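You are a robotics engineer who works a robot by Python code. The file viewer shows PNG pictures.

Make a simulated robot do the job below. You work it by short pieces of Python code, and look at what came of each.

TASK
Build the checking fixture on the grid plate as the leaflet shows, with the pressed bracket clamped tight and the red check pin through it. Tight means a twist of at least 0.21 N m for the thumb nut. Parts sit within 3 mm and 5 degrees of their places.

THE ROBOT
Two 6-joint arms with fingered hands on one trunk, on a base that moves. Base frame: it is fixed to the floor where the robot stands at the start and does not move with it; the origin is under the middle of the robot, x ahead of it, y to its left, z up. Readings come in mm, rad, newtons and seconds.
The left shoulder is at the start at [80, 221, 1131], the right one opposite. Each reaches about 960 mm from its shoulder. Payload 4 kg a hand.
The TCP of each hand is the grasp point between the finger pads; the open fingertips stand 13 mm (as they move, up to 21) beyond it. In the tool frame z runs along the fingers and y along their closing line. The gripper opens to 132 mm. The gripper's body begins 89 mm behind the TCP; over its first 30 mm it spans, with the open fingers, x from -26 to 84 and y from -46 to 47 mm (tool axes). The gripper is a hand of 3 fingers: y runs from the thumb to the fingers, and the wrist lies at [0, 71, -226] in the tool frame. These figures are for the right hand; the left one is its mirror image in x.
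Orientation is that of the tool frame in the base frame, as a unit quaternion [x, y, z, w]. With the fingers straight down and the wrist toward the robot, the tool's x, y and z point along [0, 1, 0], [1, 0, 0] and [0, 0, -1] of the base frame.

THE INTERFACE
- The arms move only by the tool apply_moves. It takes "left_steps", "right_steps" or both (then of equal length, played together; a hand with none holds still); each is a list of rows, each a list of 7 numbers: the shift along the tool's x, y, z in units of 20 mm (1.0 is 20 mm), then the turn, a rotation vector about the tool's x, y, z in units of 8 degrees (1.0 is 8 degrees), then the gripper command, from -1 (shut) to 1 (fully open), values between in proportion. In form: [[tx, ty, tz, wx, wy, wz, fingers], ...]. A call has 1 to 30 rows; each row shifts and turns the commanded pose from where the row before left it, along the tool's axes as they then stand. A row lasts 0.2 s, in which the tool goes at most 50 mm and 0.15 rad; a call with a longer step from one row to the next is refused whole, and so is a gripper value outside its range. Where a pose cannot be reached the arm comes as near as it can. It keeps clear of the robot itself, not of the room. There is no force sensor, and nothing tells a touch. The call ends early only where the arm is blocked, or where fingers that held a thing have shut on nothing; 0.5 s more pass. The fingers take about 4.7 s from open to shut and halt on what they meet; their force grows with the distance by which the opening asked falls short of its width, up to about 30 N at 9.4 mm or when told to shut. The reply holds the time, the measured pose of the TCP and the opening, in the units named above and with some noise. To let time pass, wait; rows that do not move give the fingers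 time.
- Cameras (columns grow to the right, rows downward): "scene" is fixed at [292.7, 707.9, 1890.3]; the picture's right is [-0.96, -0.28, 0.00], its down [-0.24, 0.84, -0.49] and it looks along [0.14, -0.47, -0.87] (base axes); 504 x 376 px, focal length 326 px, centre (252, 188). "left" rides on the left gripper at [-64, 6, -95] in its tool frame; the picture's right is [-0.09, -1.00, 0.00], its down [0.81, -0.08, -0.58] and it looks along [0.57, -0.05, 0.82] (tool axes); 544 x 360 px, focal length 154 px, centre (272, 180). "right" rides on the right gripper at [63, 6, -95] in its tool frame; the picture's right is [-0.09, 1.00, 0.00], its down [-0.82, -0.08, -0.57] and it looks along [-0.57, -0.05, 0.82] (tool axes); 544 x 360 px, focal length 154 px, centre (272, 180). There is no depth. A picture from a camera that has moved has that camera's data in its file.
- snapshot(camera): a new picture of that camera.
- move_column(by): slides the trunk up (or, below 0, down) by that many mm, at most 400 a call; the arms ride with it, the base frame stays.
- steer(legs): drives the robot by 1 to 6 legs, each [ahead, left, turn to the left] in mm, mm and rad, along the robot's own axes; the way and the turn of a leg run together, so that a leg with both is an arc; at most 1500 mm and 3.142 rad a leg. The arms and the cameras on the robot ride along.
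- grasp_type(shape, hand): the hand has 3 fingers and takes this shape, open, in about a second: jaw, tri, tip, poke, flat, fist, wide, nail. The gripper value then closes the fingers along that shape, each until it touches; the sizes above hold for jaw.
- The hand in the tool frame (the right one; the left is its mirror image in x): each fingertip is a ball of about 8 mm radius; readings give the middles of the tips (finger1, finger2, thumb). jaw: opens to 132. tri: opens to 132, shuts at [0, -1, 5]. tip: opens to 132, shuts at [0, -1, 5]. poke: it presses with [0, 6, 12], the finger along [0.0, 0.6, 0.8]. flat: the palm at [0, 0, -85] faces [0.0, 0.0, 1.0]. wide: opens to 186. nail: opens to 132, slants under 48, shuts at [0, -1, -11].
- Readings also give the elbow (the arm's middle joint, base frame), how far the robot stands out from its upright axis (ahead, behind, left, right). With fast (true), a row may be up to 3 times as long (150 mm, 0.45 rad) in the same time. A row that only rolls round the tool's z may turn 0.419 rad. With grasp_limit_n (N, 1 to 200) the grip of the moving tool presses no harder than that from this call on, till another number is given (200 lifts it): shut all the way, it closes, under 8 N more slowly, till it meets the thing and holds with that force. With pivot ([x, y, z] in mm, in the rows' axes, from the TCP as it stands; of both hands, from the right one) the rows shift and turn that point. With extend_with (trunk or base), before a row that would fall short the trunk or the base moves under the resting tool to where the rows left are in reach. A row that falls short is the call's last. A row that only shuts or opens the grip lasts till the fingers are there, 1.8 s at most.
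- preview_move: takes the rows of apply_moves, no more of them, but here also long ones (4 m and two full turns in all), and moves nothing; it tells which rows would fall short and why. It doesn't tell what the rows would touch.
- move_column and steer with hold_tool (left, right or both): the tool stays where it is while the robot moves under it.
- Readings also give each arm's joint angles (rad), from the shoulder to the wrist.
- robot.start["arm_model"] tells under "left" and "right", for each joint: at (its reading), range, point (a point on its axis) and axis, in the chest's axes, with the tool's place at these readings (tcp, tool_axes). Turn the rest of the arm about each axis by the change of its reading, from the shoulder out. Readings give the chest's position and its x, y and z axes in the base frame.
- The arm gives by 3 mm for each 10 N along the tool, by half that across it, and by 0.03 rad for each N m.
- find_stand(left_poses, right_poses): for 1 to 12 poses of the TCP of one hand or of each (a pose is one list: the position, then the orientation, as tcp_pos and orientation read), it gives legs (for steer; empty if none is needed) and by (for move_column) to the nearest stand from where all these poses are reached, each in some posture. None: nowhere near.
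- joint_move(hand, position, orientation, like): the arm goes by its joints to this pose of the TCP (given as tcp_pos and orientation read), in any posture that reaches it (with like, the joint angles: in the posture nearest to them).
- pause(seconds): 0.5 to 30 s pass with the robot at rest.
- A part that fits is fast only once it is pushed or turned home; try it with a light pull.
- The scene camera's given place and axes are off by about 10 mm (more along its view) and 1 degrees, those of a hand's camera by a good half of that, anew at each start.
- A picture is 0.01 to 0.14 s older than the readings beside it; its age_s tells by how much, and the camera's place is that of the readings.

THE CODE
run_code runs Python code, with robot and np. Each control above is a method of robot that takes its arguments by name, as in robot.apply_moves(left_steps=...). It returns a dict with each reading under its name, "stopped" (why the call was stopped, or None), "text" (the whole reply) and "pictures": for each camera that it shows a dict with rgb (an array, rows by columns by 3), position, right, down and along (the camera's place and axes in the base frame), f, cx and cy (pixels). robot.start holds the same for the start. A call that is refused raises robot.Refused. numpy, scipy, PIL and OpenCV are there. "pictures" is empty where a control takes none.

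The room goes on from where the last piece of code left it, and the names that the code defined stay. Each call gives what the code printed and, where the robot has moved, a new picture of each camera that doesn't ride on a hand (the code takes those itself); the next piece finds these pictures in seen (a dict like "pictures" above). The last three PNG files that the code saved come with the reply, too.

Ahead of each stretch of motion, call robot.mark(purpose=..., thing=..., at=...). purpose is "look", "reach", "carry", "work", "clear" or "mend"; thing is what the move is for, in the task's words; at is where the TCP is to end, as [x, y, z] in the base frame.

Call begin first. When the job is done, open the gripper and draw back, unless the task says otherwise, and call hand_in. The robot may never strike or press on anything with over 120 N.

Request:
begin()

```text
The code runs in /workdir/runs/start0.
time: 0.0
left_tcp_pos: [531.7, 686.6, 725.3]
left_orientation: [0.686, 0.685, 0.247, -0.004]
left_width: 131.6
left_shape: jaw
left_fingertips: [[-12.0, 74.5, 4.8], [12.2, 74.4, 4.3], [-0.2, -75.1, 4.3]]
left_joint angles: [0.716, 0.637, 0.0, 1.332, -0.522, -1.983, -0.801]
left_elbow: [272.3, 388.7, 851.7]
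right_tcp_pos: [264.6, -213.2, 1182.3]
right_orientation: [0.707, 0.707, -0.001, -0.001]
right_width: 132.0
right_shape: jaw
right_fingertips: [[11.8, 73.3, 5.1], [-11.5, 73.9, 5.0], [-0.7, -75.0, 3.6]]
right_joint angles: [-0.024, 1.353, 0.0, 2.265, -0.017, 1.969, 0.012]
right_elbow: [452.7, -211.1, 1087.2]
trunk travel left (down, up): [-384.0, 456.0]
robot x, y, heading: [-2.2, -2.8, -0.002]
stands out: [616.0, 290.0, 706.0, 293.0]
chest position: [2.0, 0.3, 1131.3]
chest axes: [[1.0, 0.0, -0.0029], [0.0, 1.0, -0.0011], [0.0029, 0.0011, 1.0]]
at 0 s; pictures: scene
```

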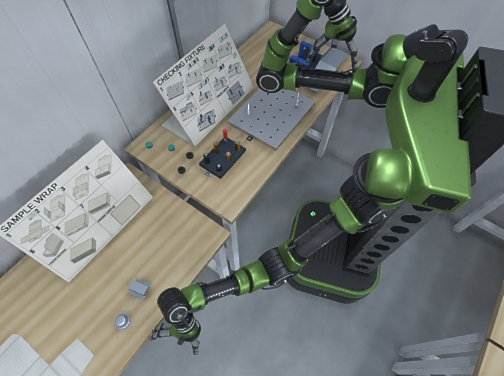

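```python
from PIL import Image
import cv2, json
print({k:(v if k!='pictures' else list(v)) for k,v in robot.start.items()})
def save(p,name,scale=2,crop=None):
    im=Image.fromarray(np.asarray(p['rgb']).astype('uint8'))
    if crop: im=im.crop(crop)
    im=im.resize((int(im.width*scale),int(im.height*scale)),Image.LANCZOS); im.save(name)
P={}
for c in ['scene','left','right']:
    r=robot.snapshot(camera=c); P[c]=r['pictures'][c]
    print({k:v for k,v in P[c].items() if k!='rgb'})
save(P['scene'],'s.png',5,(110,0,380,230))
save(P['left'],'l.png');save(P['right'],'r.png')
```

```text
{'stopped': None, 'text': 'time: 0.0\nleft_tcp_pos: [531.7, 686.6, 725.3]\nleft_orientation: [0.686, 0.685, 0.247, -0.004]\nleft_width: 131.6\nleft_shape: jaw\nleft_fingertips: [[-12.0, 74.5, 4.8], [12.2, 74.4, 4.3], [-0.2, -75.1, 4.3]]\nleft_joint angles: [0.716, 0.637, 0.0, 1.332, -0.522, -1.983, -0.801]\nleft_elbow: [272.3, 388.7, 851.7]\nright_tcp_pos: [264.6, -213.2, 1182.3]\nright_orientation: [0.707, 0.707, -0.001, -0.001]\nright_width: 132.0\nright_shape: jaw\nright_fingertips: [[11.8, 73.3, 5.1], [-11.5, 73.9, 5.0], [-0.7, -75.0, 3.6]]\nright_joint angles: [-0.024, 1.353, 0.0, 2.265, -0.017, 1.969, 0.012]\nright_elbow: [452.7, -211.1, 1087.2]\ntrunk travel left (down, up): [-384.0, 456.0]\nrobot x, y, heading: [-2.2, -2.8, -0.002]\nstands out: [616.0, 290.0, 706.0, 293.0]\nchest position: [2.0, 0.3, 1131.3]\nchest axes: [[1.0, 0.0, -0.0029], [0.0, 1.0, -0.0011], [0.0029, 0.0011, 1.0]]', 'time': 0.0, 'left_tcp_pos': [531.7, 686.6, 725.3], 'left_orientation': [0.686, 0.685, 0.247, -0.004], 'left_width': 131.6, 'left_shape': 'jaw', 'left_fingertips': [[-12.0, 74.5, 4.8], [12.2, 74.4, 4.3], [-0.2, -75.1, 4.3]], 'left_joint angles': [0.716, 0.637, 0.0, 1.332, -0.522, -1.983, -0.801],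 'left_elbow': [272.3, 388.7, 851.7], 'right_tcp_pos': [264.6, -213.2, 1182.3], 'right_orientation': [0.707, 0.707, -0.001, -0.001], 'right_width': 132.0, 'right_shape': 'jaw', 'right_fingertips': [[11.8, 73.3, 5.1], [-11.5, 73.9, 5.0], [-0.7, -75.0, 3.6]], 'right_joint angles': [-0.024, 1.353, 0.0, 2.265, -0.017, 1.969, 0.012], 'right_elbow': [452.7, -211.1, 1087.2], 'trunk travel left (down, up)': [-384.0, 456.0], 'robot x, y, heading': [-2.2, -2.8, -0.002], 'stands out': [616.0, 290.0, 706.0, 293.0], 'chest position': [2.0, 0.3, 1131.3], 'chest axes': [[1.0, 0.0, -0.0029], [0.0, 1.0, -0.0011], [0.0029, 0.0011, 1.0]], 'pictures': ['scene', 'right', 'left'], 'arm_model': {'left': {'at': [0.71541, 0.6367, 0.0, 1.33238, -0.52185, -1.98252, -0.80058], 'range': [[-1.8675, 1.8675], [-1.15192, 2.16421], [0.0, 0.0], [0.03491, 2.56563], [-2.86234, 2.86234], [-2.00713, 2.00713], [-3.00197, 3.00197]], 'point': [[76.4, 219.5, 104.2], [76.7, 219.6, 0.6], [127.5, 263.6, -89.7], [268.8, 386.1, -277.6], [356.1, 461.9, -269.8], [517.6, 602.4, -179.0], [493.6, 623.9, -241.2]], 'axis': [[-0.0029, -0.0011, 1.0], [0.6559, -0.7549, 0.0011], [0.0, 0.0, 0.0], [0.6559, -0.7549, 0.0011], [-0.6947, -0.6041, -0.3905], [0.7158, -0.5271, -0.458], [0.3429, -0.3059, 0.8881]], 'slides': [False, False, False, False, False, False, False], 'tcp': [527.9, 685.0, -400.3], 'tool_axes': [[-0.0619, 0.9361, 0.3463], [0.9385, -0.0636, 0.3395], [0.3398, 0.346, -0.8745]]}, 'right': {'at': [-0.02461, 1.35246, 0.0, 2.26561, -0.01728, 1.96891, 0.01222], 'range': [[-1.8675, 1.8675], [-1.15192, 2.16421], [0.0, 0.0], [0.03491, 2.56563], [-2.86234, 2.86234], [-2.00713, 2.00713], [-3.00197, 3.00197]], 'point': [[76.4, -222.2, 103.7], [76.7, -222.1, 0.1], [186.6, -219.3, -23.9], [451.0, -212.8, -43.0], [434.2, -213.3, 71.6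], [327.0, -216.2, 278.0], [282.3, -216.1, 224.2]], 'axis': [[0.0029, 0.0011, -1.0], [0.0247, -0.9997, -0.001], [0.0, 0.0, 0.0], [0.0247, -0.9997, -0.001], [-0.461, -0.0123, 0.8873], [0.0094, -0.9999, -0.0089], [-0.6392, 0.0009, -0.7691]], 'slides': [False, False, False, False, False, False, False], 'tcp': [257.4, -215.9, 52.1], 'tool_axes': [[0.0, 1.0, 0.0012], [1.0, 0.0, 0.0047], [0.0047, 0.0012, -1.0]]}}}
{'position': array([ 292.7,  707.9, 1890.3]), 'right': array([-0.9605, -0.2782,  0.    ]), 'down': array([-0.2427,  0.8379, -0.4888]), 'along': array([ 0.136 , -0.4695, -0.8724]), 'f': 326.1, 'cx': 252.0, 'cy': 188.0, 'age_s': 0.087}
{'position': array([510.1, 594.2, 789.3]), 'right': array([-0.9308, -0.025 , -0.3645]), 'down': array([-0.3132,  0.5685,  0.7608]), 'along': array([ 0.1882,  0.8223, -0.5369]), 'f': 154.5, 'cx': 272.0, 'cy': 180.0, 'age_s': 0.036}
{'position': array([ 271.2, -149.1, 1276.7]), 'right': array([ 0.9957, -0.0925, -0.0026]), 'down': array([-0.0743, -0.8152,  0.5744]), 'along': array([-0.0552, -0.5718, -0.8185]), 'f': 154.5, 'cx': 272.0, 'cy': 180.0, 'age_s': 0.032}
at 0 s; pictures: s.png, l.png, r.png
```

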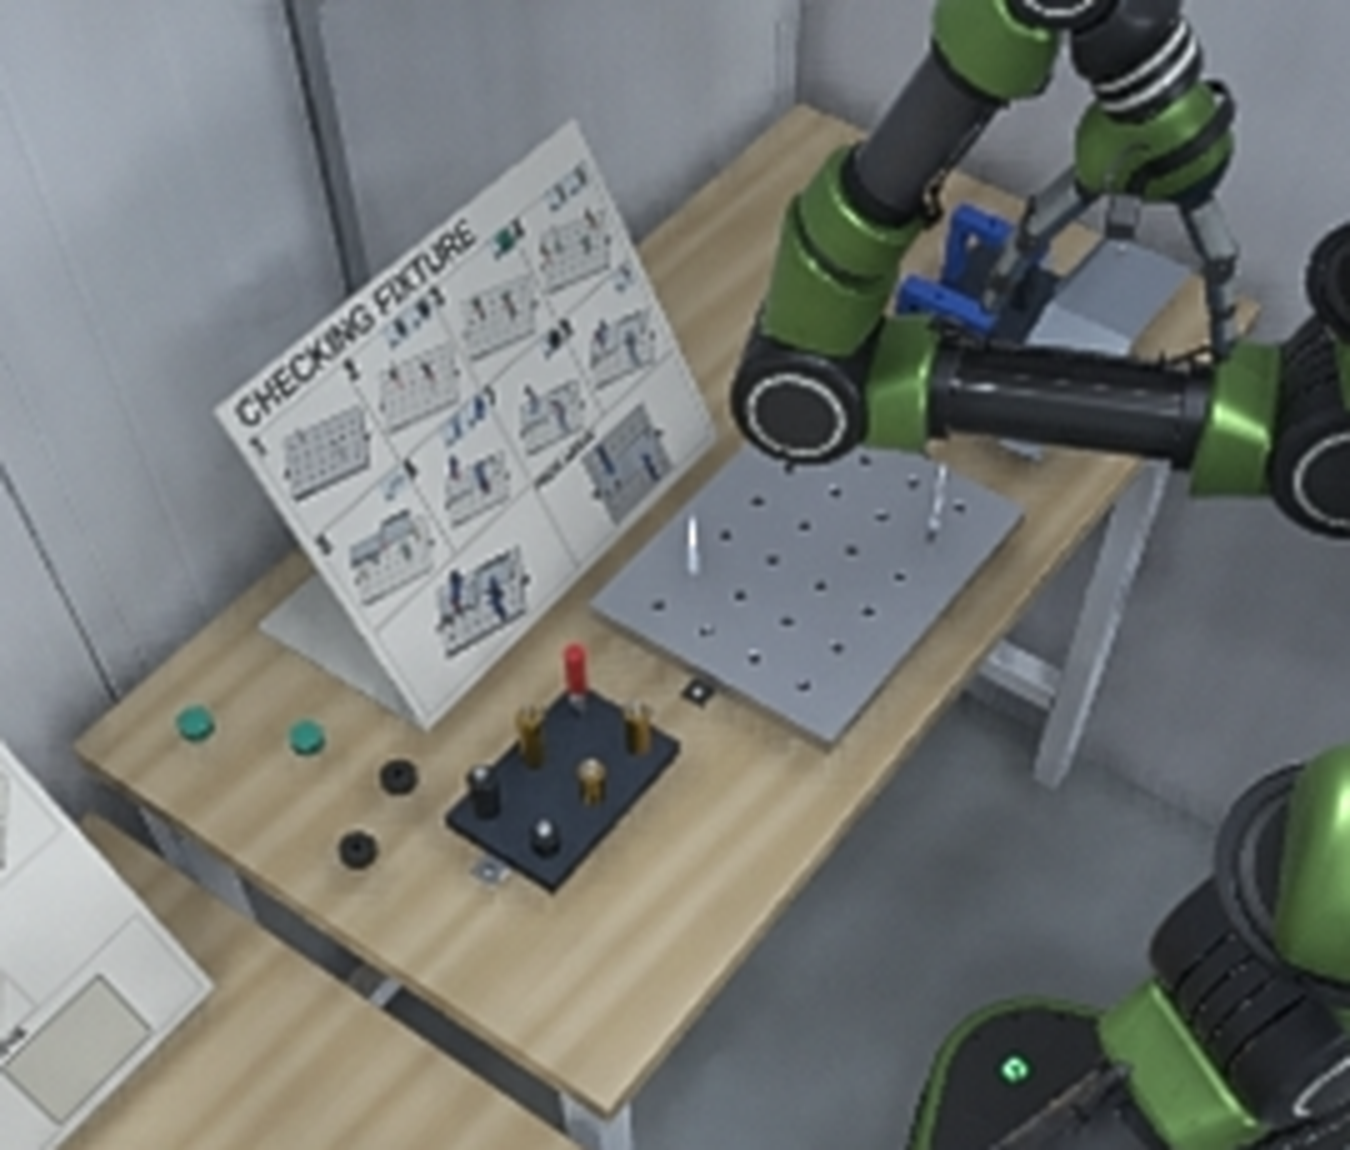

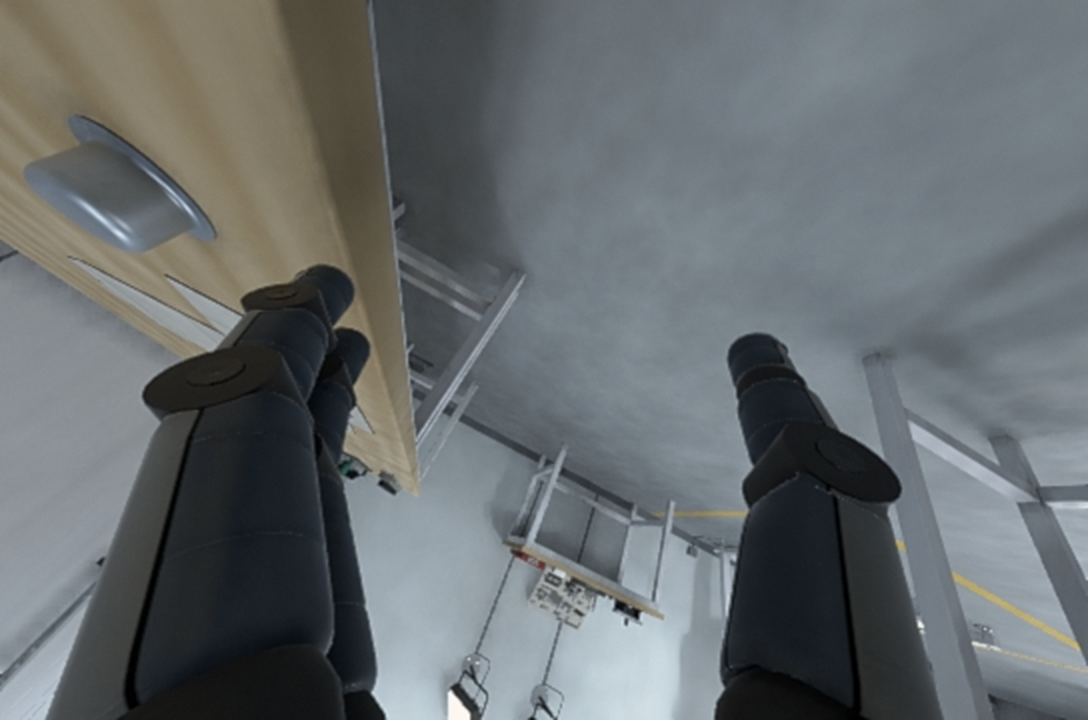

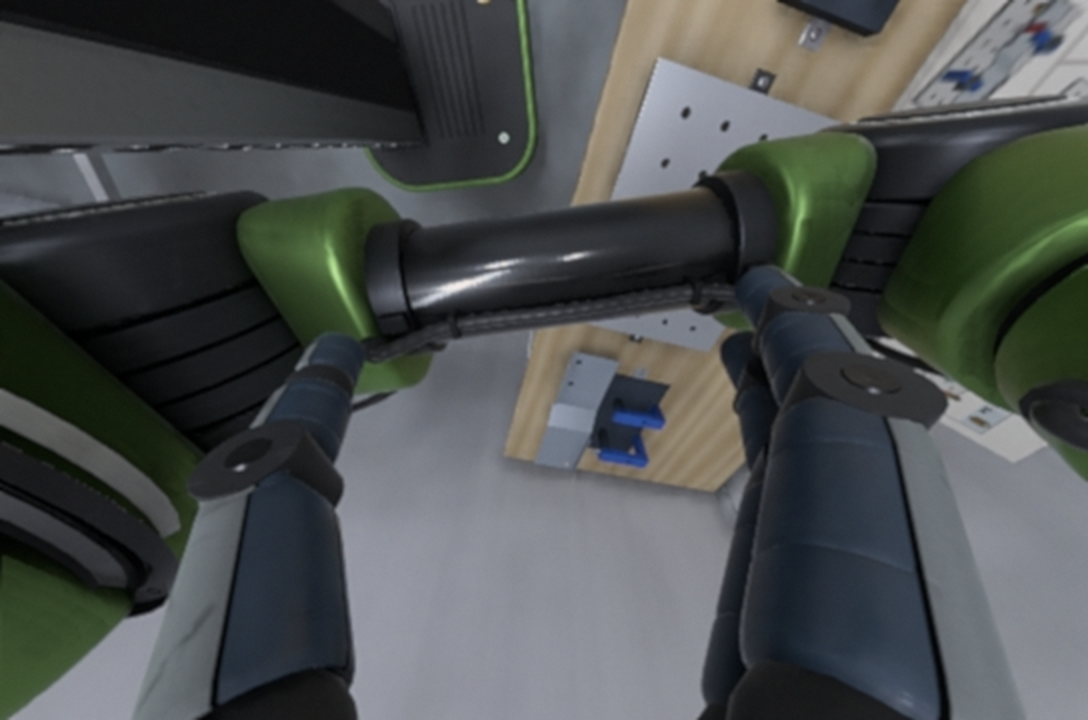

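```python
from scipy.spatial.transform import Rotation as Rot
np.set_printoptions(precision=3,suppress=True,linewidth=150)
def ray(p,u,v):
    d=np.array(p['along'])+np.array(p['right'])*(u-p['cx'])/p['f']+np.array(p['down'])*(v-p['cy'])/p['f']
    return np.array(p['position'],float),d/np.linalg.norm(d)
def onz(p,u,v,z):
    o,d=ray(p,u,v); return o+d*(z-o[2])/d[2]
def proj(p,X):
    d=np.array(X,float)-p['position']; z=d@np.array(p['along'])
    return np.stack([p['cx']+p['f']*(d@np.array(p['right']))/z,p['cy']+p['f']*(d@np.array(p['down']))/z],-1)
def tri(*obs):
    A=np.zeros((3,3));b=np.zeros(3);rs=[ray(*o) for o in obs]
    for o,d in rs:
        M=np.eye(3)-np.outer(d,d);A+=M;b+=M@o
    X=np.linalg.solve(A,b)
    return X,[float(np.linalg.norm(np.cross(X-o,d))) for o,d in rs]
def snap(c,n=1):
    ps=[robot.snapshot(camera=c)['pictures'][c] for i in range(n)]
    p=dict(ps[-1]); p['rgb']=np.mean([np.asarray(q['rgb'],float) for q in ps],0)
    for k in ['position','right','down','along']: p[k]=np.mean([q[k] for q in ps],0)
    return p
S0=snap('scene',8); R0=snap('right',8)
print(tri((S0,276,148.4),(R0,330,30)))
print(tri((S0,110+697/5,691/5),(R0,763/2,81/2)))
print(tri((S0,110+1257/5,303/5),(R0,504/2,456/2)))
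print(tri((S0,110+803/5,105/5),(R0,715/2,491/2)))
save(S0,'s.png',9,(145,15,265,155))
save(R0,'r.png',8,(240,150,380,260))
save(S0,'s2.png',9,(135,110,275,190))
print(robot.snapshot(camera='scene')['time'])
```

```text
(array([413.902, -85.625, 796.787]), [6.403240660938052, 6.403240660938276])
(array([ 539.135, -114.064,  785.113]), [4.1731734739358854, 4.173173473935943])
(array([ 159.068, -587.054,  915.487]), [13.168544673749182, 13.168544673748986])
(array([ 655.184, -932.416,  792.886]), [15.794603787798106, 15.794603787797916])
Traceback (most recent call last):
  File "code2", line 31, in <module>
    print(robot.snapshot(camera='scene')['time'])
          ~~~~~~~~~~~~~~~~~~~~~~~~~~~~~~^^^^^^^^
KeyError: 'time'
at 0 s; pictures: s.png, r.png, s2.png
```

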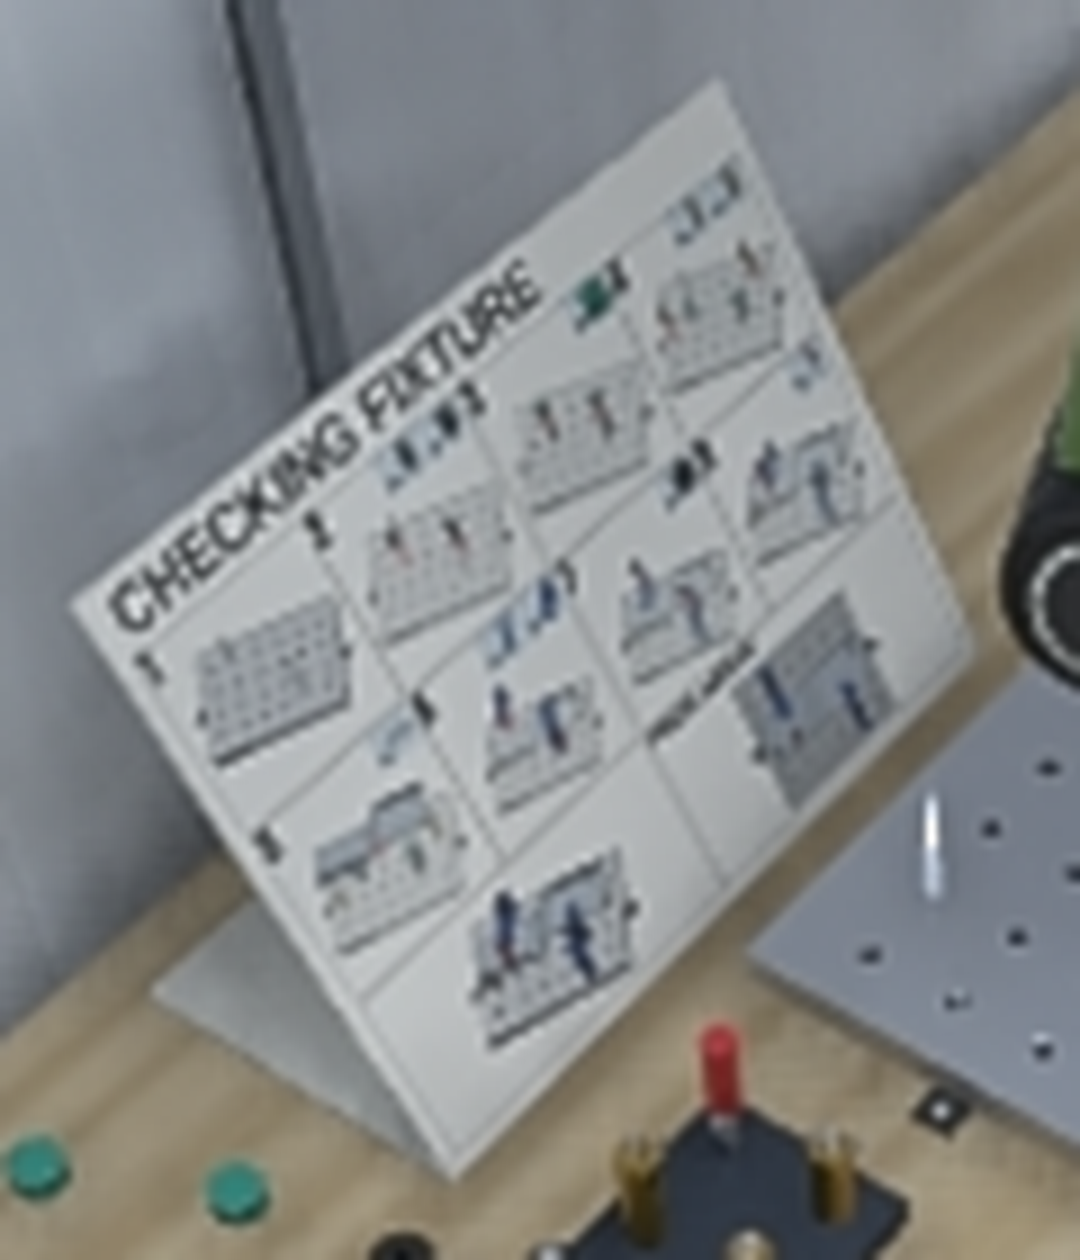

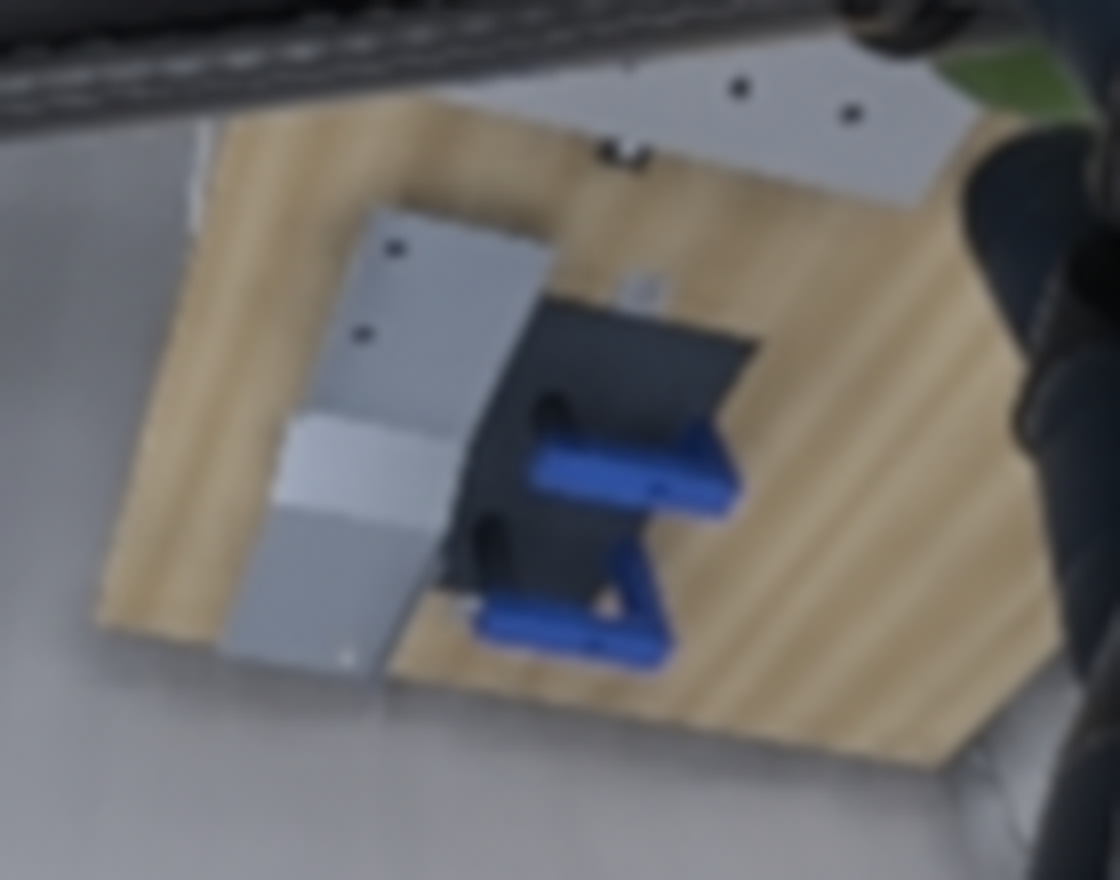

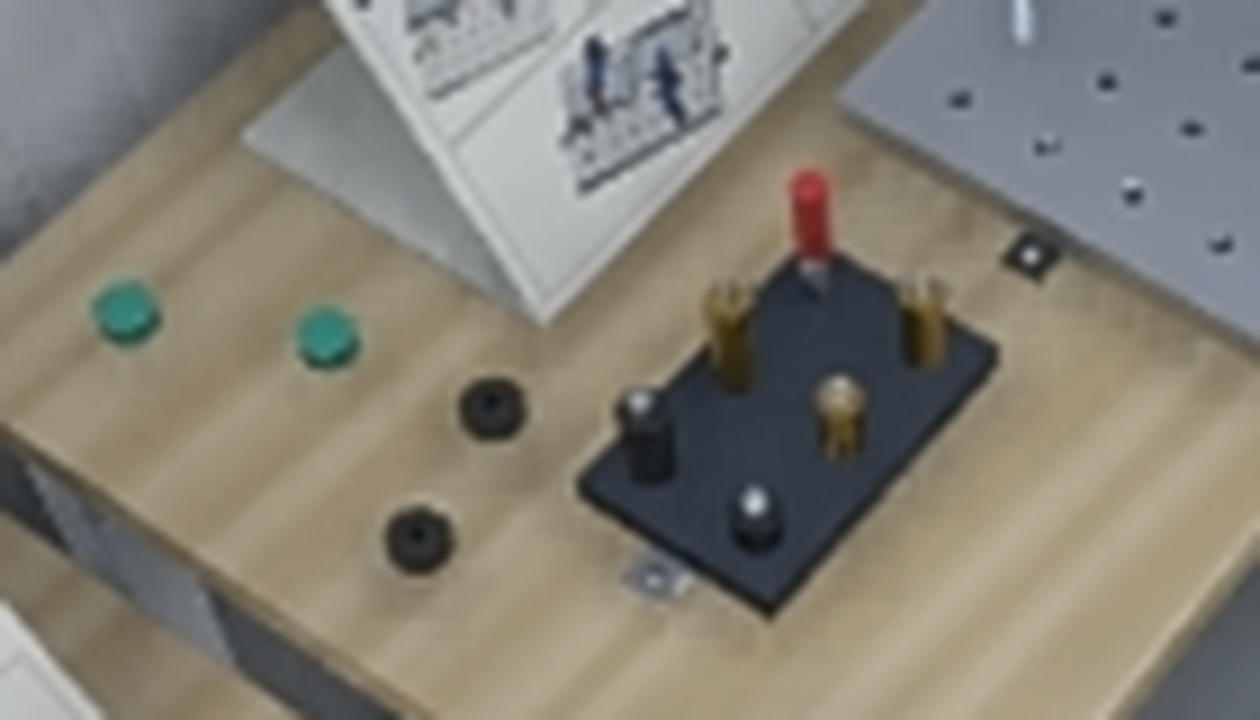

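```python
def s5(x,y,z): return onz(S0,110+x/5,y/5,z)
zt=780
for n,(x,y,z) in dict(tFL=(612,1110,zt),tBL=(78,745,zt),tBR=(803,105,zt),tFR=(1257,303,zt),pFL=(830,742,zt+12),pBL=(590,605,zt+12),pFR=(1025,515,zt+12),leafBL=(428,730,zt),leafBR=(716,437,zt),g1=(196,720,zt+10),g2=(307,736,zt+10),n1=(398,773,zt+12),n2=(357,847,zt+12),rkA=(447,820,zt+12),rkB=(553,884,zt+12),rkC=(680,742,zt+12),stud1=(694,572,zt+12),stud2=(931,538,zt+12)).items():
    print(n,s5(x,y,z))
for n,(u,v,z) in dict(t2a=(229,233,zt),t2b=(128,165,zt),t2c=(122,376,zt)).items(): print(n,onz(S0,u,v,z))
for z in [1000,1050,1100]: print(z,s5(216,410,z),s5(575,120,z))
for n,(x,y,z) in dict(tFR=(97,622,zt),tBR=(940,768,zt),pBR=(915,205,zt+12),b1=(378,205,zt+40),b2=(555,243,zt+40),b3=(218,655,zt+60),b4=(378,675,zt+60),cl1=(640,480,zt+80),cl2=(580,640,zt+100)).items():
    print(n,onz(R0,240+x/8,150+y/8,z))
```

```text
tFL [495.224 268.503 780.   ]
tBL [1025.668   77.855  780.   ]
tBR [ 659.49 -924.26  780.  ]
tFR [ 143.759 -742.515  780.   ]
pFL [420.737 -91.433 792.   ]
pBL [ 657.706 -175.864  792.   ]
pFR [ 312.897 -385.474  792.   ]
leafBL [749.991 -18.133 780.   ]
leafBR [ 611.719 -413.791  780.   ]
g1 [936.054  32.728 790.   ]
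g2 [840.333  22.185 790.   ]
n1 [753.012  37.322 792.   ]
n2 [758.006 113.49  792.   ]
rkA [698.169  69.355 792.   ]
rkB [596.694 102.675 792.   ]
rkC [540.102 -56.86  792.   ]
stud1 [ 581.229 -237.35   792.   ]
stud2 [ 388.597 -334.755  792.   ]
t2a [493.83  313.028 780.   ]
t2b [979.544 147.65  780.   ]
t2c [657.271 827.629 780.   ]
1000 [ 923.943 -112.601 1000.   ] [ 772.371 -525.235 1000.   ]
1050 [ 888.492  -66.521 1050.   ] [ 745.432 -455.981 1050.   ]
1100 [ 853.041  -20.441 1100.   ] [ 718.494 -386.728 1100.   ]
tFR [ 111.29 -778.54  780.  ]
tBR [ 672.387 -988.71   780.   ]
pBR [ 548.161 -495.768  792.   ]
b1 [ 295.913 -454.204  820.   ]
b2 [ 374.794 -482.049  820.   ]
b3 [ 193.88  -737.363  840.   ]
b4 [ 283.192 -763.732  840.   ]
cl1 [ 412.332 -595.859  860.   ]
cl2 [ 385.058 -687.729  880.   ]
at 0 s; pictures: none, as the robot has not moved
```

```python
L0=snap('left',4)
print('cup',tri((S0,123,323),(L0,142/2,180/2)))
for z in [700,720,740]:
    print(z,onz(L0,140,0,z),onz(L0,180,140,z),onz(S0,229,233,z),onz(S0,122,376,z))
print('base front',onz(R0,535/2,100/2,250),onz(R0,535/2,100/2,150), tri((S0,313,214),(R0,504/2,137/2)))
AM=robot.start['arm_model']
def fk_chest(h,q,allp=False):
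    m=AM[h]; R=np.eye(3); t=np.zeros(3); pts=[]
    for i in range(7):
        a=np.array(m['axis'][i]); p=np.array(m['point'][i])
        pts.append(R@p+t)
        if np.linalg.norm(a)<.5: continue
        Ri=Rot.from_rotvec(a/np.linalg.norm(a)*(q[i]-m['at'][i])).as_matrix()
        t=R@(p-Ri@p)+t; R=R@Ri
    out=(R@np.array(m['tcp'])+t, R@np.array(m['tool_axes']).T)
    return out+(pts,) if allp else out
print(fk_chest('left',AM['left']['at']), Rot.from_quat(robot.start['left_orientation']).as_matrix())
import inspect
print([x for x in dir(robot) if not x.startswith('_')])
print(robot.snapshot(camera='scene').keys())
```

```text
cup (array([753.434, 684.989, 708.913]), [9.821467471148996, 9.821467471149138])
700 [618.394 608.764 700.   ] [652.398 713.423 700.   ] [508.322 284.577 700.   ] [683.539 836.256 700.   ]
720 [594.14  605.502 720.   ] [620.529 686.721 720.   ] [504.699 291.69  720.   ] [676.972 834.099 720.   ]
740 [569.886 602.24  740.   ] [588.659 660.02  740.   ] [501.076 298.802 740.   ] [670.405 831.942 740.   ]
base front [254.098 -56.96  250.   ] [252.432 -47.986 150.   ] (array([ 168.712, -124.194,  224.774]), [8.823369398029078, 8.823369398029019])
(array([ 527.9,  685. , -400.3]), array([[-0.062,  0.939,  0.34 ],
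       [ 0.936, -0.064,  0.346],
       [ 0.346,  0.34 , -0.875]])) [[-0.06   0.941  0.333]
 [ 0.937 -0.062  0.344]
 [ 0.344  0.333 -0.878]]
['Refused', 'start']
dict_keys(['stopped', 'text', 'taken', 'pictures'])
at 0 s; pictures: none, as the robot has not moved
```

```python
from scipy.optimize import least_squares
TH=np.radians(-20)
def Rz(a): return Rot.from_rotvec([0,0,a]).as_matrix()
RT=Rz(TH)
def W(u,v,z): return RT@np.array([u,v,z],float)
def T(X): return np.array(X,float)@RT
def down(yaw,tilt=0,roll=0):
    # yaw: direction of tool x in table frame (deg); tilt: tool z leans toward tool x; roll: toward tool y
    R=RT@Rz(np.radians(yaw))@np.diag([1,-1,-1.])
    return R@Rot.from_rotvec([0,np.radians(tilt),0]).as_matrix()@Rot.from_rotvec([-np.radians(roll),0,0]).as_matrix()
IDX=[0,1,3,4,5,6]
def ik(h,pos,R,chest,Rc,q0):
    pc=Rc.T@(np.array(pos)-chest); Rr=Rc.T@R
    def f(x):
        q=np.zeros(7);q[IDX]=x
        p,Rm=fk_chest(h,q)
        return np.r_[(p-pc)/300,Rot.from_matrix(Rm@Rr.T).as_rotvec()]
    s=least_squares(f,np.array(q0)[IDX],method='lm',max_nfev=200)
    q=np.zeros(7);q[IDX]=s.x
    rg=np.array(AM[h]['range'])
    marg=np.min(np.minimum(q-rg[:,0],rg[:,1]-q)[IDX])
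    return q,round(float(np.linalg.norm(s.fun)),3),round(float(marg),2)
ch=W(130,-40,1381)
for n,p,R in [('leaf',W(690,90,900),down(0,25)),('rack',W(580,220,830),down(0)),('rack',W(580,220,830),down(-45)),('rack',W(580,220,830),down(-90)),('pad',W(868,351,795),down(-90)),('pad',W(868,351,795),down(-60)),('plate',W(555,-107,830),down(-90)),('plate',W(555,-107,830),down(-45)),('plate',W(555,-107,830),down(0)),('plate',W(555,-107,830),down(-180)),('plate',W(655,-257,830),down(-90))]:
    print(n,ik('left',p,R,ch,RT,[0,.5,0,1.1,0,-1,0]))
for n,p,R in [('br',W(475,-475,830),down(-90)),('cl',W(590,-470,860),down(0)),('cl',W(590,-470,860),down(180)),('pl',W(555,-107,860),down(-90)),('pl',W(620,-25,880),down(0)),('pl',W(620,-25,880),down(180)),('pl',W(480,-180,880),down(0)),('pl',W(480,-180,880),down(180))]:
    print(n,ik('right',p,R,ch,RT,[0,.5,0,1.1,0,-1,0]))
print(T(onz(S0,153,194,700)),T(onz(S0,65,282,700)),T(onz(S0,103,140,970)))
```

```text
leaf (array([-0.393,  0.131,  0.   ,  1.811, -0.821, -1.777, -1.265]), 0.0, 0.23)
rack (array([-0.082, -0.013,  0.   ,  1.836, -0.72 , -1.817, -1.675]), 0.0, 0.19)
rack (array([-0.031, -0.149,  0.   ,  1.974, -0.501, -1.338, -2.332]), 0.0, 0.59)
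rack (array([ 0.132, -0.198,  0.   ,  2.02 ,  0.094, -1.133, -3.282]), 0.0, -0.28)
pad (array([ 0.282,  0.794,  0.   ,  0.509,  0.301, -0.649, -3.602]), 0.0, -0.6)
pad (array([ 0.223,  0.797,  0.   ,  0.503, -0.319, -0.652, -2.651]), 0.0, 0.35)
plate (array([-0.804,  0.052,  0.   ,  1.763, -0.495, -1.322, -2.336]), 0.0, 0.67)
plate (array([-0.848,  0.187,  0.   ,  1.595, -0.711, -1.774, -1.661]), 0.0, 0.23)
plate (array([-0.8  ,  0.323,  0.   ,  1.408, -0.578, -2.187, -1.002]), 0.0, -0.18)
plate (array([-0.557,  0.08 ,  0.   ,  1.729,  0.587, -1.422,  2.156]), 0.0, 0.58)
plate (array([-0.859,  0.57 ,  0.   ,  1.02 , -0.558, -1.155, -2.166]), 0.0, 0.84)
br (array([ 0.826, -0.236,  0.   ,  2.056,  0.505, -1.337,  2.319]), 0.0, 0.51)
cl (array([ 0.63 ,  0.262,  0.   ,  1.583,  0.683, -2.182,  1.248]), 0.0, -0.17)
cl (array([ 0.345,  0.087,  0.   ,  1.811, -0.652, -1.612, -2.042]), 0.0, 0.4)
pl (array([-0.51 , -0.148,  0.   ,  2.064, -0.331, -1.302,  3.638]), 0.0, -0.64)
pl (array([-0.383,  0.198,  0.   ,  1.728,  0.64 , -1.615,  2.087]), 0.0, 0.39)
pl (array([-0.64 ,  0.382,  0.   ,  1.465, -0.684, -2.19 , -1.242]), 0.0, -0.18)
pl (array([-0.041, -0.255,  0.   ,  2.219,  0.73 , -1.846,  1.863]), 0.0, 0.16)
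pl (array([-0.51 , -0.146,  0.   ,  2.122, -0.77 , -2.205, -1.461]), 0.0, -0.2)
[740.624 491.691 700.   ] [741.311 937.593 700.   ] [875.743 502.261 970.   ]
at 0 s; pictures: none, as the robot has not moved
```

```python
ST=dict(robot.start)
def upd(r):
    for k,v in r.items():
        if k!='pictures': ST[k]=v
    if r.get('stopped'): print('STOPPED:',r['stopped'])
    return r
def pose(h): return np.array(ST[h+'_tcp_pos'],float),Rot.from_quat(ST[h+'_orientation']).as_matrix()
def chest(): return np.array(ST['chest position']),np.array(ST['chest axes']).T
robot.mark(purpose='reach',thing='grid plate and parts',at=W(704,670,1005).tolist())
r=upd(robot.move_column(by=280))
r=upd(robot.steer(legs=[[166,-46,-0.347]]))
print(r['text'])
```

```text
time: 6.6
left_tcp_pos: [893.9, 385.8, 1005.8]
left_orientation: [0.795, 0.554, 0.244, 0.041]
left_width: 131.6
left_shape: jaw
left_fingertips: [[-12.0, 74.5, 4.8], [12.2, 74.4, 4.3], [-0.2, -75.1, 4.3]]
left_joint angles: [0.717, 0.637, 0.0, 1.335, -0.522, -1.986, -0.803]
left_elbow: [546.9, 196.6, 1131.0]
right_tcp_pos: [330.7, -365.5, 1462.3]
right_orientation: [0.82, 0.572, -0.002, 0.0]
right_width: 132.0
right_shape: jaw
right_fingertips: [[11.8, 73.3, 5.1], [-11.5, 73.9, 5.0], [-0.7, -75.0, 3.6]]
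right_joint angles: [-0.026, 1.354, 0.0, 2.265, -0.017, 1.965, 0.014]
right_elbow: [510.9, -428.7, 1367.5]
trunk travel left (down, up): [-663.0, 177.0]
robot x, y, heading: [158.3, -77.6, -0.351]
stands out: [615.0, 290.0, 706.0, 292.0]
chest position: [161.3, -72.3, 1410.3]
chest axes: [[0.9382, -0.346, -0.0024], [0.346, 0.9382, -0.0015], [0.0027, 0.0006, 1.0]]
at 7 s; pictures: scene
```

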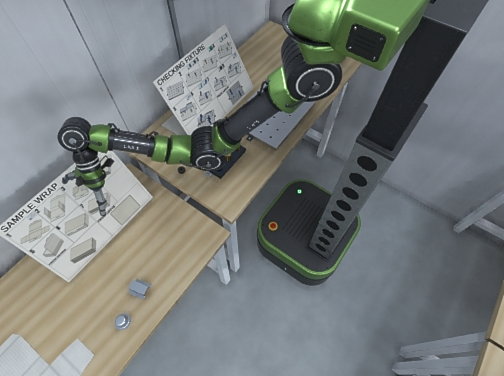

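```python
GR={'left':1.0,'right':1.0}
CMD={}
def gval(w): return float(np.clip(w/66-1,-1,1))
def slerp(Ra,Rb,t): return Ra@Rot.from_rotvec(Rot.from_matrix(Ra.T@Rb).as_rotvec()*t).as_matrix()
def mkpath(p0,R0,wps,step=40,astep=.13,blend=30):
    P=[np.array(p0,float)];Rs=[R0]
    pa,Ra=P[0],R0
    for p,R in wps:
        p=np.array(p,float); R=Ra if R is None else R
        n=max(2,int(max(np.linalg.norm(p-pa),Rot.from_matrix(Ra.T@R).magnitude()*150)/1.0))
        for i in range(1,n+1): P.append(pa+(p-pa)*i/n);Rs.append(slerp(Ra,R,i/n))
        pa,Ra=p,R
    P=np.array(P);N=len(P)
    if blend and len(wps)>1:
        P=np.array([P[i-k:i+k+1].mean(0) for i in range(N) for k in [min(int(blend),i,N-1-i)]])
    c=[0]
    for i in range(1,N): c.append(c[-1]+max(np.linalg.norm(P[i]-P[i-1])/step,Rot.from_matrix(Rs[i-1].T@Rs[i]).magnitude()/astep,1e-9))
    n=max(1,int(np.ceil(c[-1]-1e-6))); out=[]
    for j in range(1,n+1):
        x=np.interp(c[-1]*j/n,c,np.arange(N)); i=min(int(x),N-2); t=x-i
        out.append((P[i]+(P[i+1]-P[i])*t,slerp(Rs[i],Rs[i+1],t)))
    return out
def torows(p0,R0,path,g):
    rows=[];p,R=p0,R0
    for i,(p2,R2) in enumerate(path):
        gi=g[i] if isinstance(g,list) else g
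        rows.append([float(x) for x in np.r_[R.T@(p2-p)/20,np.degrees(Rot.from_matrix(R.T@R2).as_rotvec())/8,gi]]); p,R=p2,R2
    return rows
def check(h,path,q=None,verbose=True):
    c,Rc=chest(); q=ST[h+'_joint angles'] if q is None else q; worst=9;e=0
    for p,R in path:
        q,err,m=ik(h,p,R,c,Rc,q); worst=min(worst,m); e=max(e,err)
    if verbose: print('plan',len(path),'rows; margin',worst,'err',e,'q',q)
    return worst,e,q
def go(h,wps,g=None,step=40,astep=.13,blend=30,dry=False,fromcmd=True,force=False,**kw):
    p0,R0=CMD[h] if (fromcmd and h in CMD) else pose(h)
    path=mkpath(p0,R0,wps,step,astep,blend)
    w,e,q=check(h,path,verbose=dry)
    gg=GR[h] if g is None else g
    rows=torows(p0,R0,path,gg)
    if dry:
        print(robot.preview_move(**{h+'_steps':rows[:30]})['text']); return
    if not force: assert w>0.02 and e<.01,(w,e,q)
    GR[h]=gg
    for i in range(0,len(rows),30):
        r=upd(robot.apply_moves(**{h+'_steps':rows[i:i+30]},**kw))
        if r['stopped']:
            CMD.pop(h,None); print(r['text']); break
    else: CMD[h]=path[-1]
    p,R=pose(h)
    print(h,'at',T(p),'err',T(p-path[-1][0]),'rot err',np.degrees(T(Rot.from_matrix(R@path[-1][1].T).as_rotvec())).round(2),'w',ST[h+'_width'],'t',ST['time'])
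    return r
def look(h,n=4):
    p=snap(h,n); p['tcp'],p['R']=pose(h); p['tips']=np.array(ST[h+'_fingertips']); p['h']=h; return p
wp=[(W(700,350,1000),down(25,18)),(W(752,130,985),down(0,18))]
go('left',wp,dry=True)
robot.mark(purpose='look',thing='leaflet',at=wp[-1][0].tolist())
r=go('left',wp); print(r['text'])
L1=look('left',6)
def saver(p,name,scale=3,crop=None):
    q=dict(p);q['rgb']=np.asarray(p['rgb'])[::-1,::-1];save(q,name,scale,crop)
saver(L1,'l.png',3)
```

```text
plan 15 rows; margin 0.0 err 0 q [-0.327  0.275  0.     1.824 -0.822 -1.933 -1.497]
every row is in reach
left fingertips at the last pose, as now bent (base frame): [[714.0, -201.0, 977.0], [736.0, -209.0, 984.0], [776.0, -65.0, 982.0]]
Traceback (most recent call last):
  File "code7", line 59, in <module>
    r=go('left',wp); print(r['text'])
  File "code7", line 44, in go
    if not force: assert w>0.02 and e<.01,(w,e,q)
                         ^^^^^^^^^^^^^^^^
AssertionError: (0.0, 0, array([-0.327,  0.275,  0.   ,  1.824, -0.822, -1.933, -1.497]))
at 7 s; pictures: scene
```

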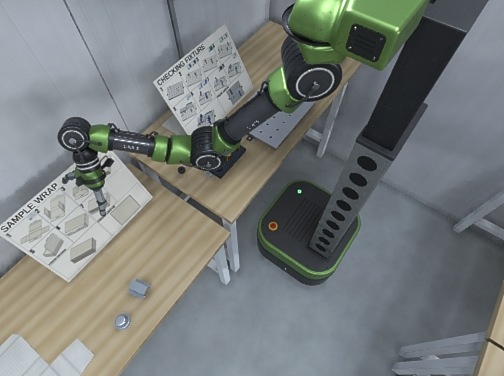

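```python
wp=[(W(700,350,1000),down(20,22)),(W(752,130,985),down(0,20))]
robot.mark(purpose='look',thing='leaflet',at=wp[-1][0].tolist())
r=go('left',wp,force=True); print(r['text'])
L1=look('left',6)
def saver(p,name,scale=3,crop=None):
    q=dict(p);q['rgb']=np.asarray(p['rgb'])[::-1,::-1];save(q,name,scale,crop)
saver(L1,'l.png',3)
```

```text
left at [752.036 127.82  983.6  ] err [ 0.036 -2.18  -1.4  ] rot err [-0.04 -0.    0.34] w 131.6 t 10.8
time: 10.8
left_tcp_pos: [750.4, -137.1, 983.6]
left_orientation: [0.97, -0.168, 0.171, 0.03]
left_width: 131.6
left_shape: jaw
left_fingertips: [[-12.0, 74.5, 4.8], [12.2, 74.4, 4.3], [-0.2, -75.1, 4.3]]
left_joint angles: [-0.332, 0.251, 0.0, 1.852, -0.827, -1.915, -1.471]
left_elbow: [408.1, 22.9, 1057.5]
right_tcp_pos: [329.8, -368.0, 1461.3]
right_orientation: [0.82, 0.572, 0.0, -0.001]
right_width: 132.0
right_shape: jaw
right_fingertips: [[11.8, 73.3, 5.1], [-11.5, 73.9, 5.0], [-0.7, -75.0, 3.6]]
right_joint angles: [-0.026, 1.354, 0.0, 2.264, -0.017, 1.967, 0.014]
right_elbow: [510.9, -428.7, 1367.5]
left joints allow a turn about the tool's z of: [1.571, -0.175]
trunk travel left (down, up): [-663.0, 177.0]
robot x, y, heading: [158.3, -77.6, -0.353]
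stands out: [603.0, 290.0, 312.0, 295.0]
chest position: [159.4, -75.8, 1410.7]
chest axes: [[0.9382, -0.3461, -0.0028], [0.3461, 0.9382, 0.0003], [0.0025, -0.0012, 1.0]]
at 11 s; pictures: scene, l.png
```

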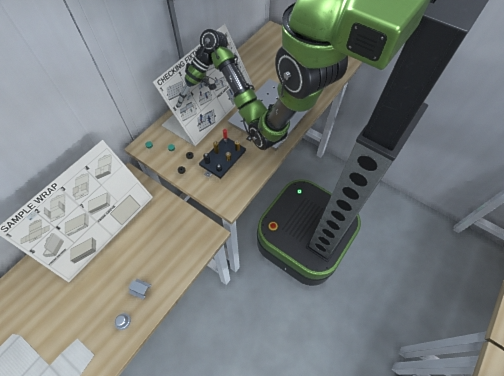

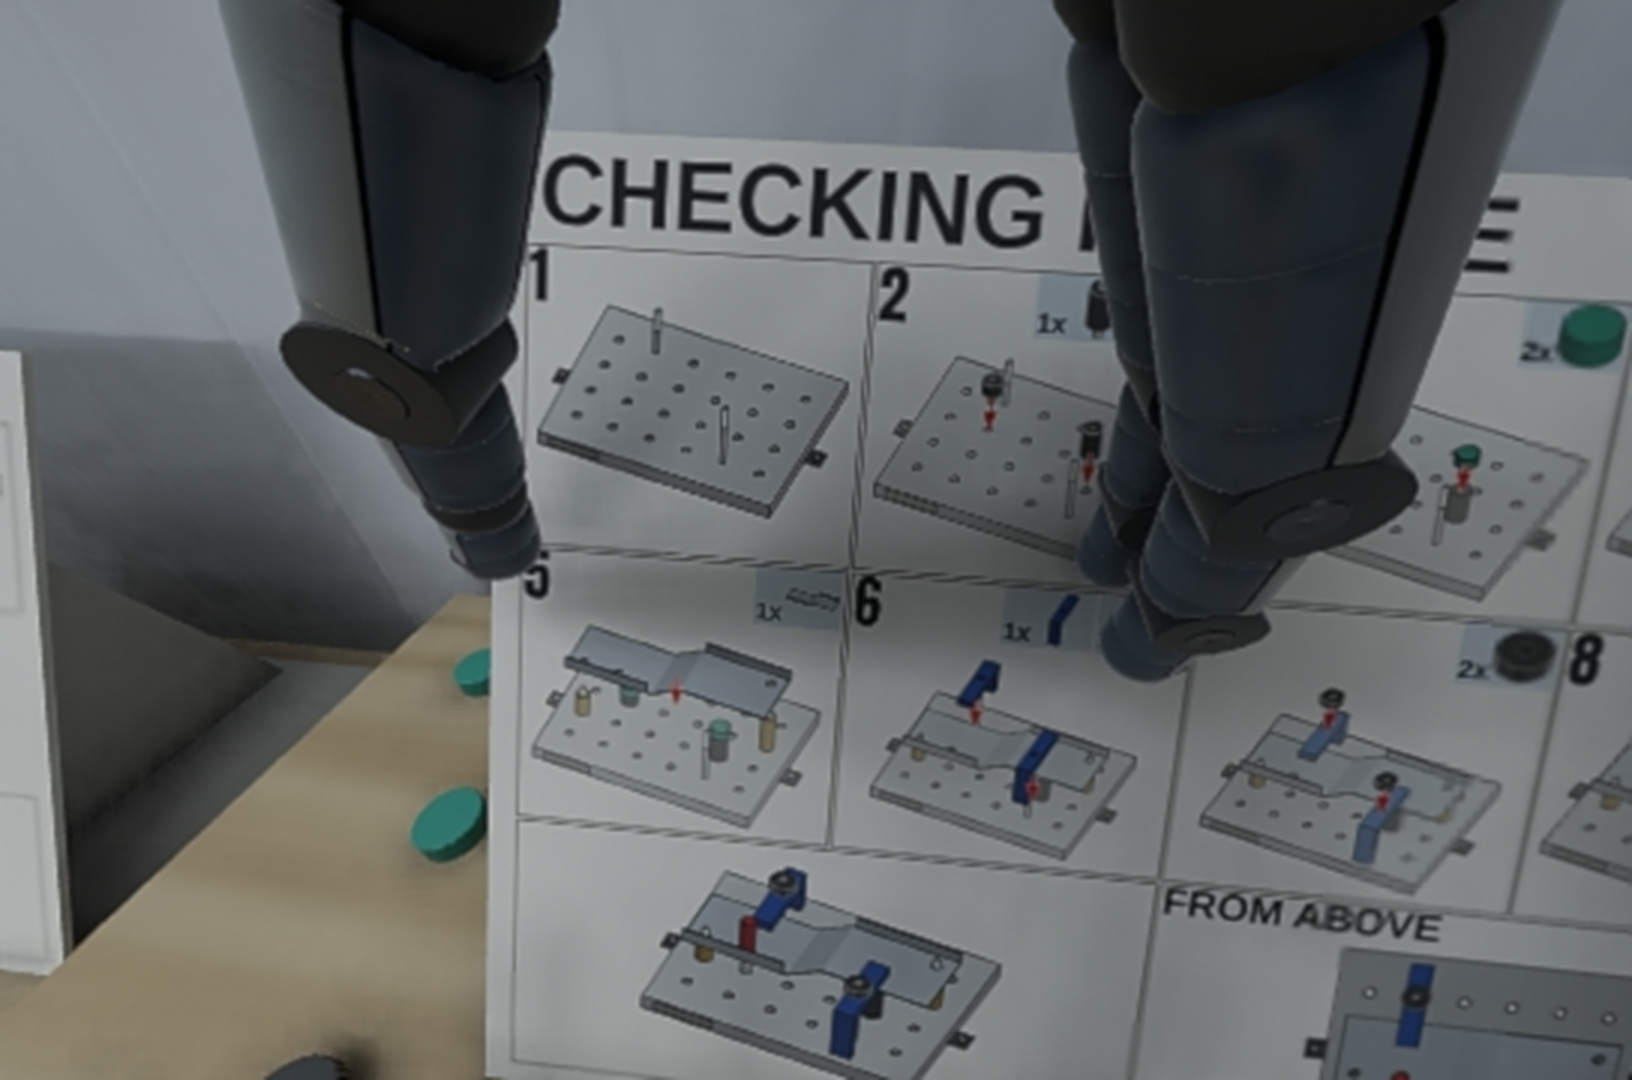

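```python
def fl(x,y,s=3): return (544-x/s,360-y/s)
for a,b in [((830,848),(505,858)),((1160,882),(645,737)),((520,817),(360,1000)),((1592,335),(595,302)),((1524,655),(680,478))]:
    X,e=tri((L1,*fl(*a)),(S0,145+b[0]/9,15+b[1]/9)); print(T(X),e,(T(L1['tcp'])-T(X))@[-.88,0,.47])
saver(L1,'l.png',7,(170,80,380,200))
saver(L1,'l2.png',7,(170,185,400,360))
```

```text
[747.482 124.584 865.363] [12.589177006451896, 12.589177006451813] 51.5638305336842
[708.88   64.369 935.252] [13.632797773872902, 13.632797773872955] -15.253897988269955
[740.712 234.639 874.025] [9.892152835819816, 9.892152835819761] 41.534329829826746
[ 805.033  -40.77  1036.574] [13.272202069725017, 13.272202069725166] 21.73971630194239
[742.485  -7.647 990.946] [9.397096937715903, 9.39709693771571] -11.857390933635374
at 11 s; pictures: l.png, l2.png
```

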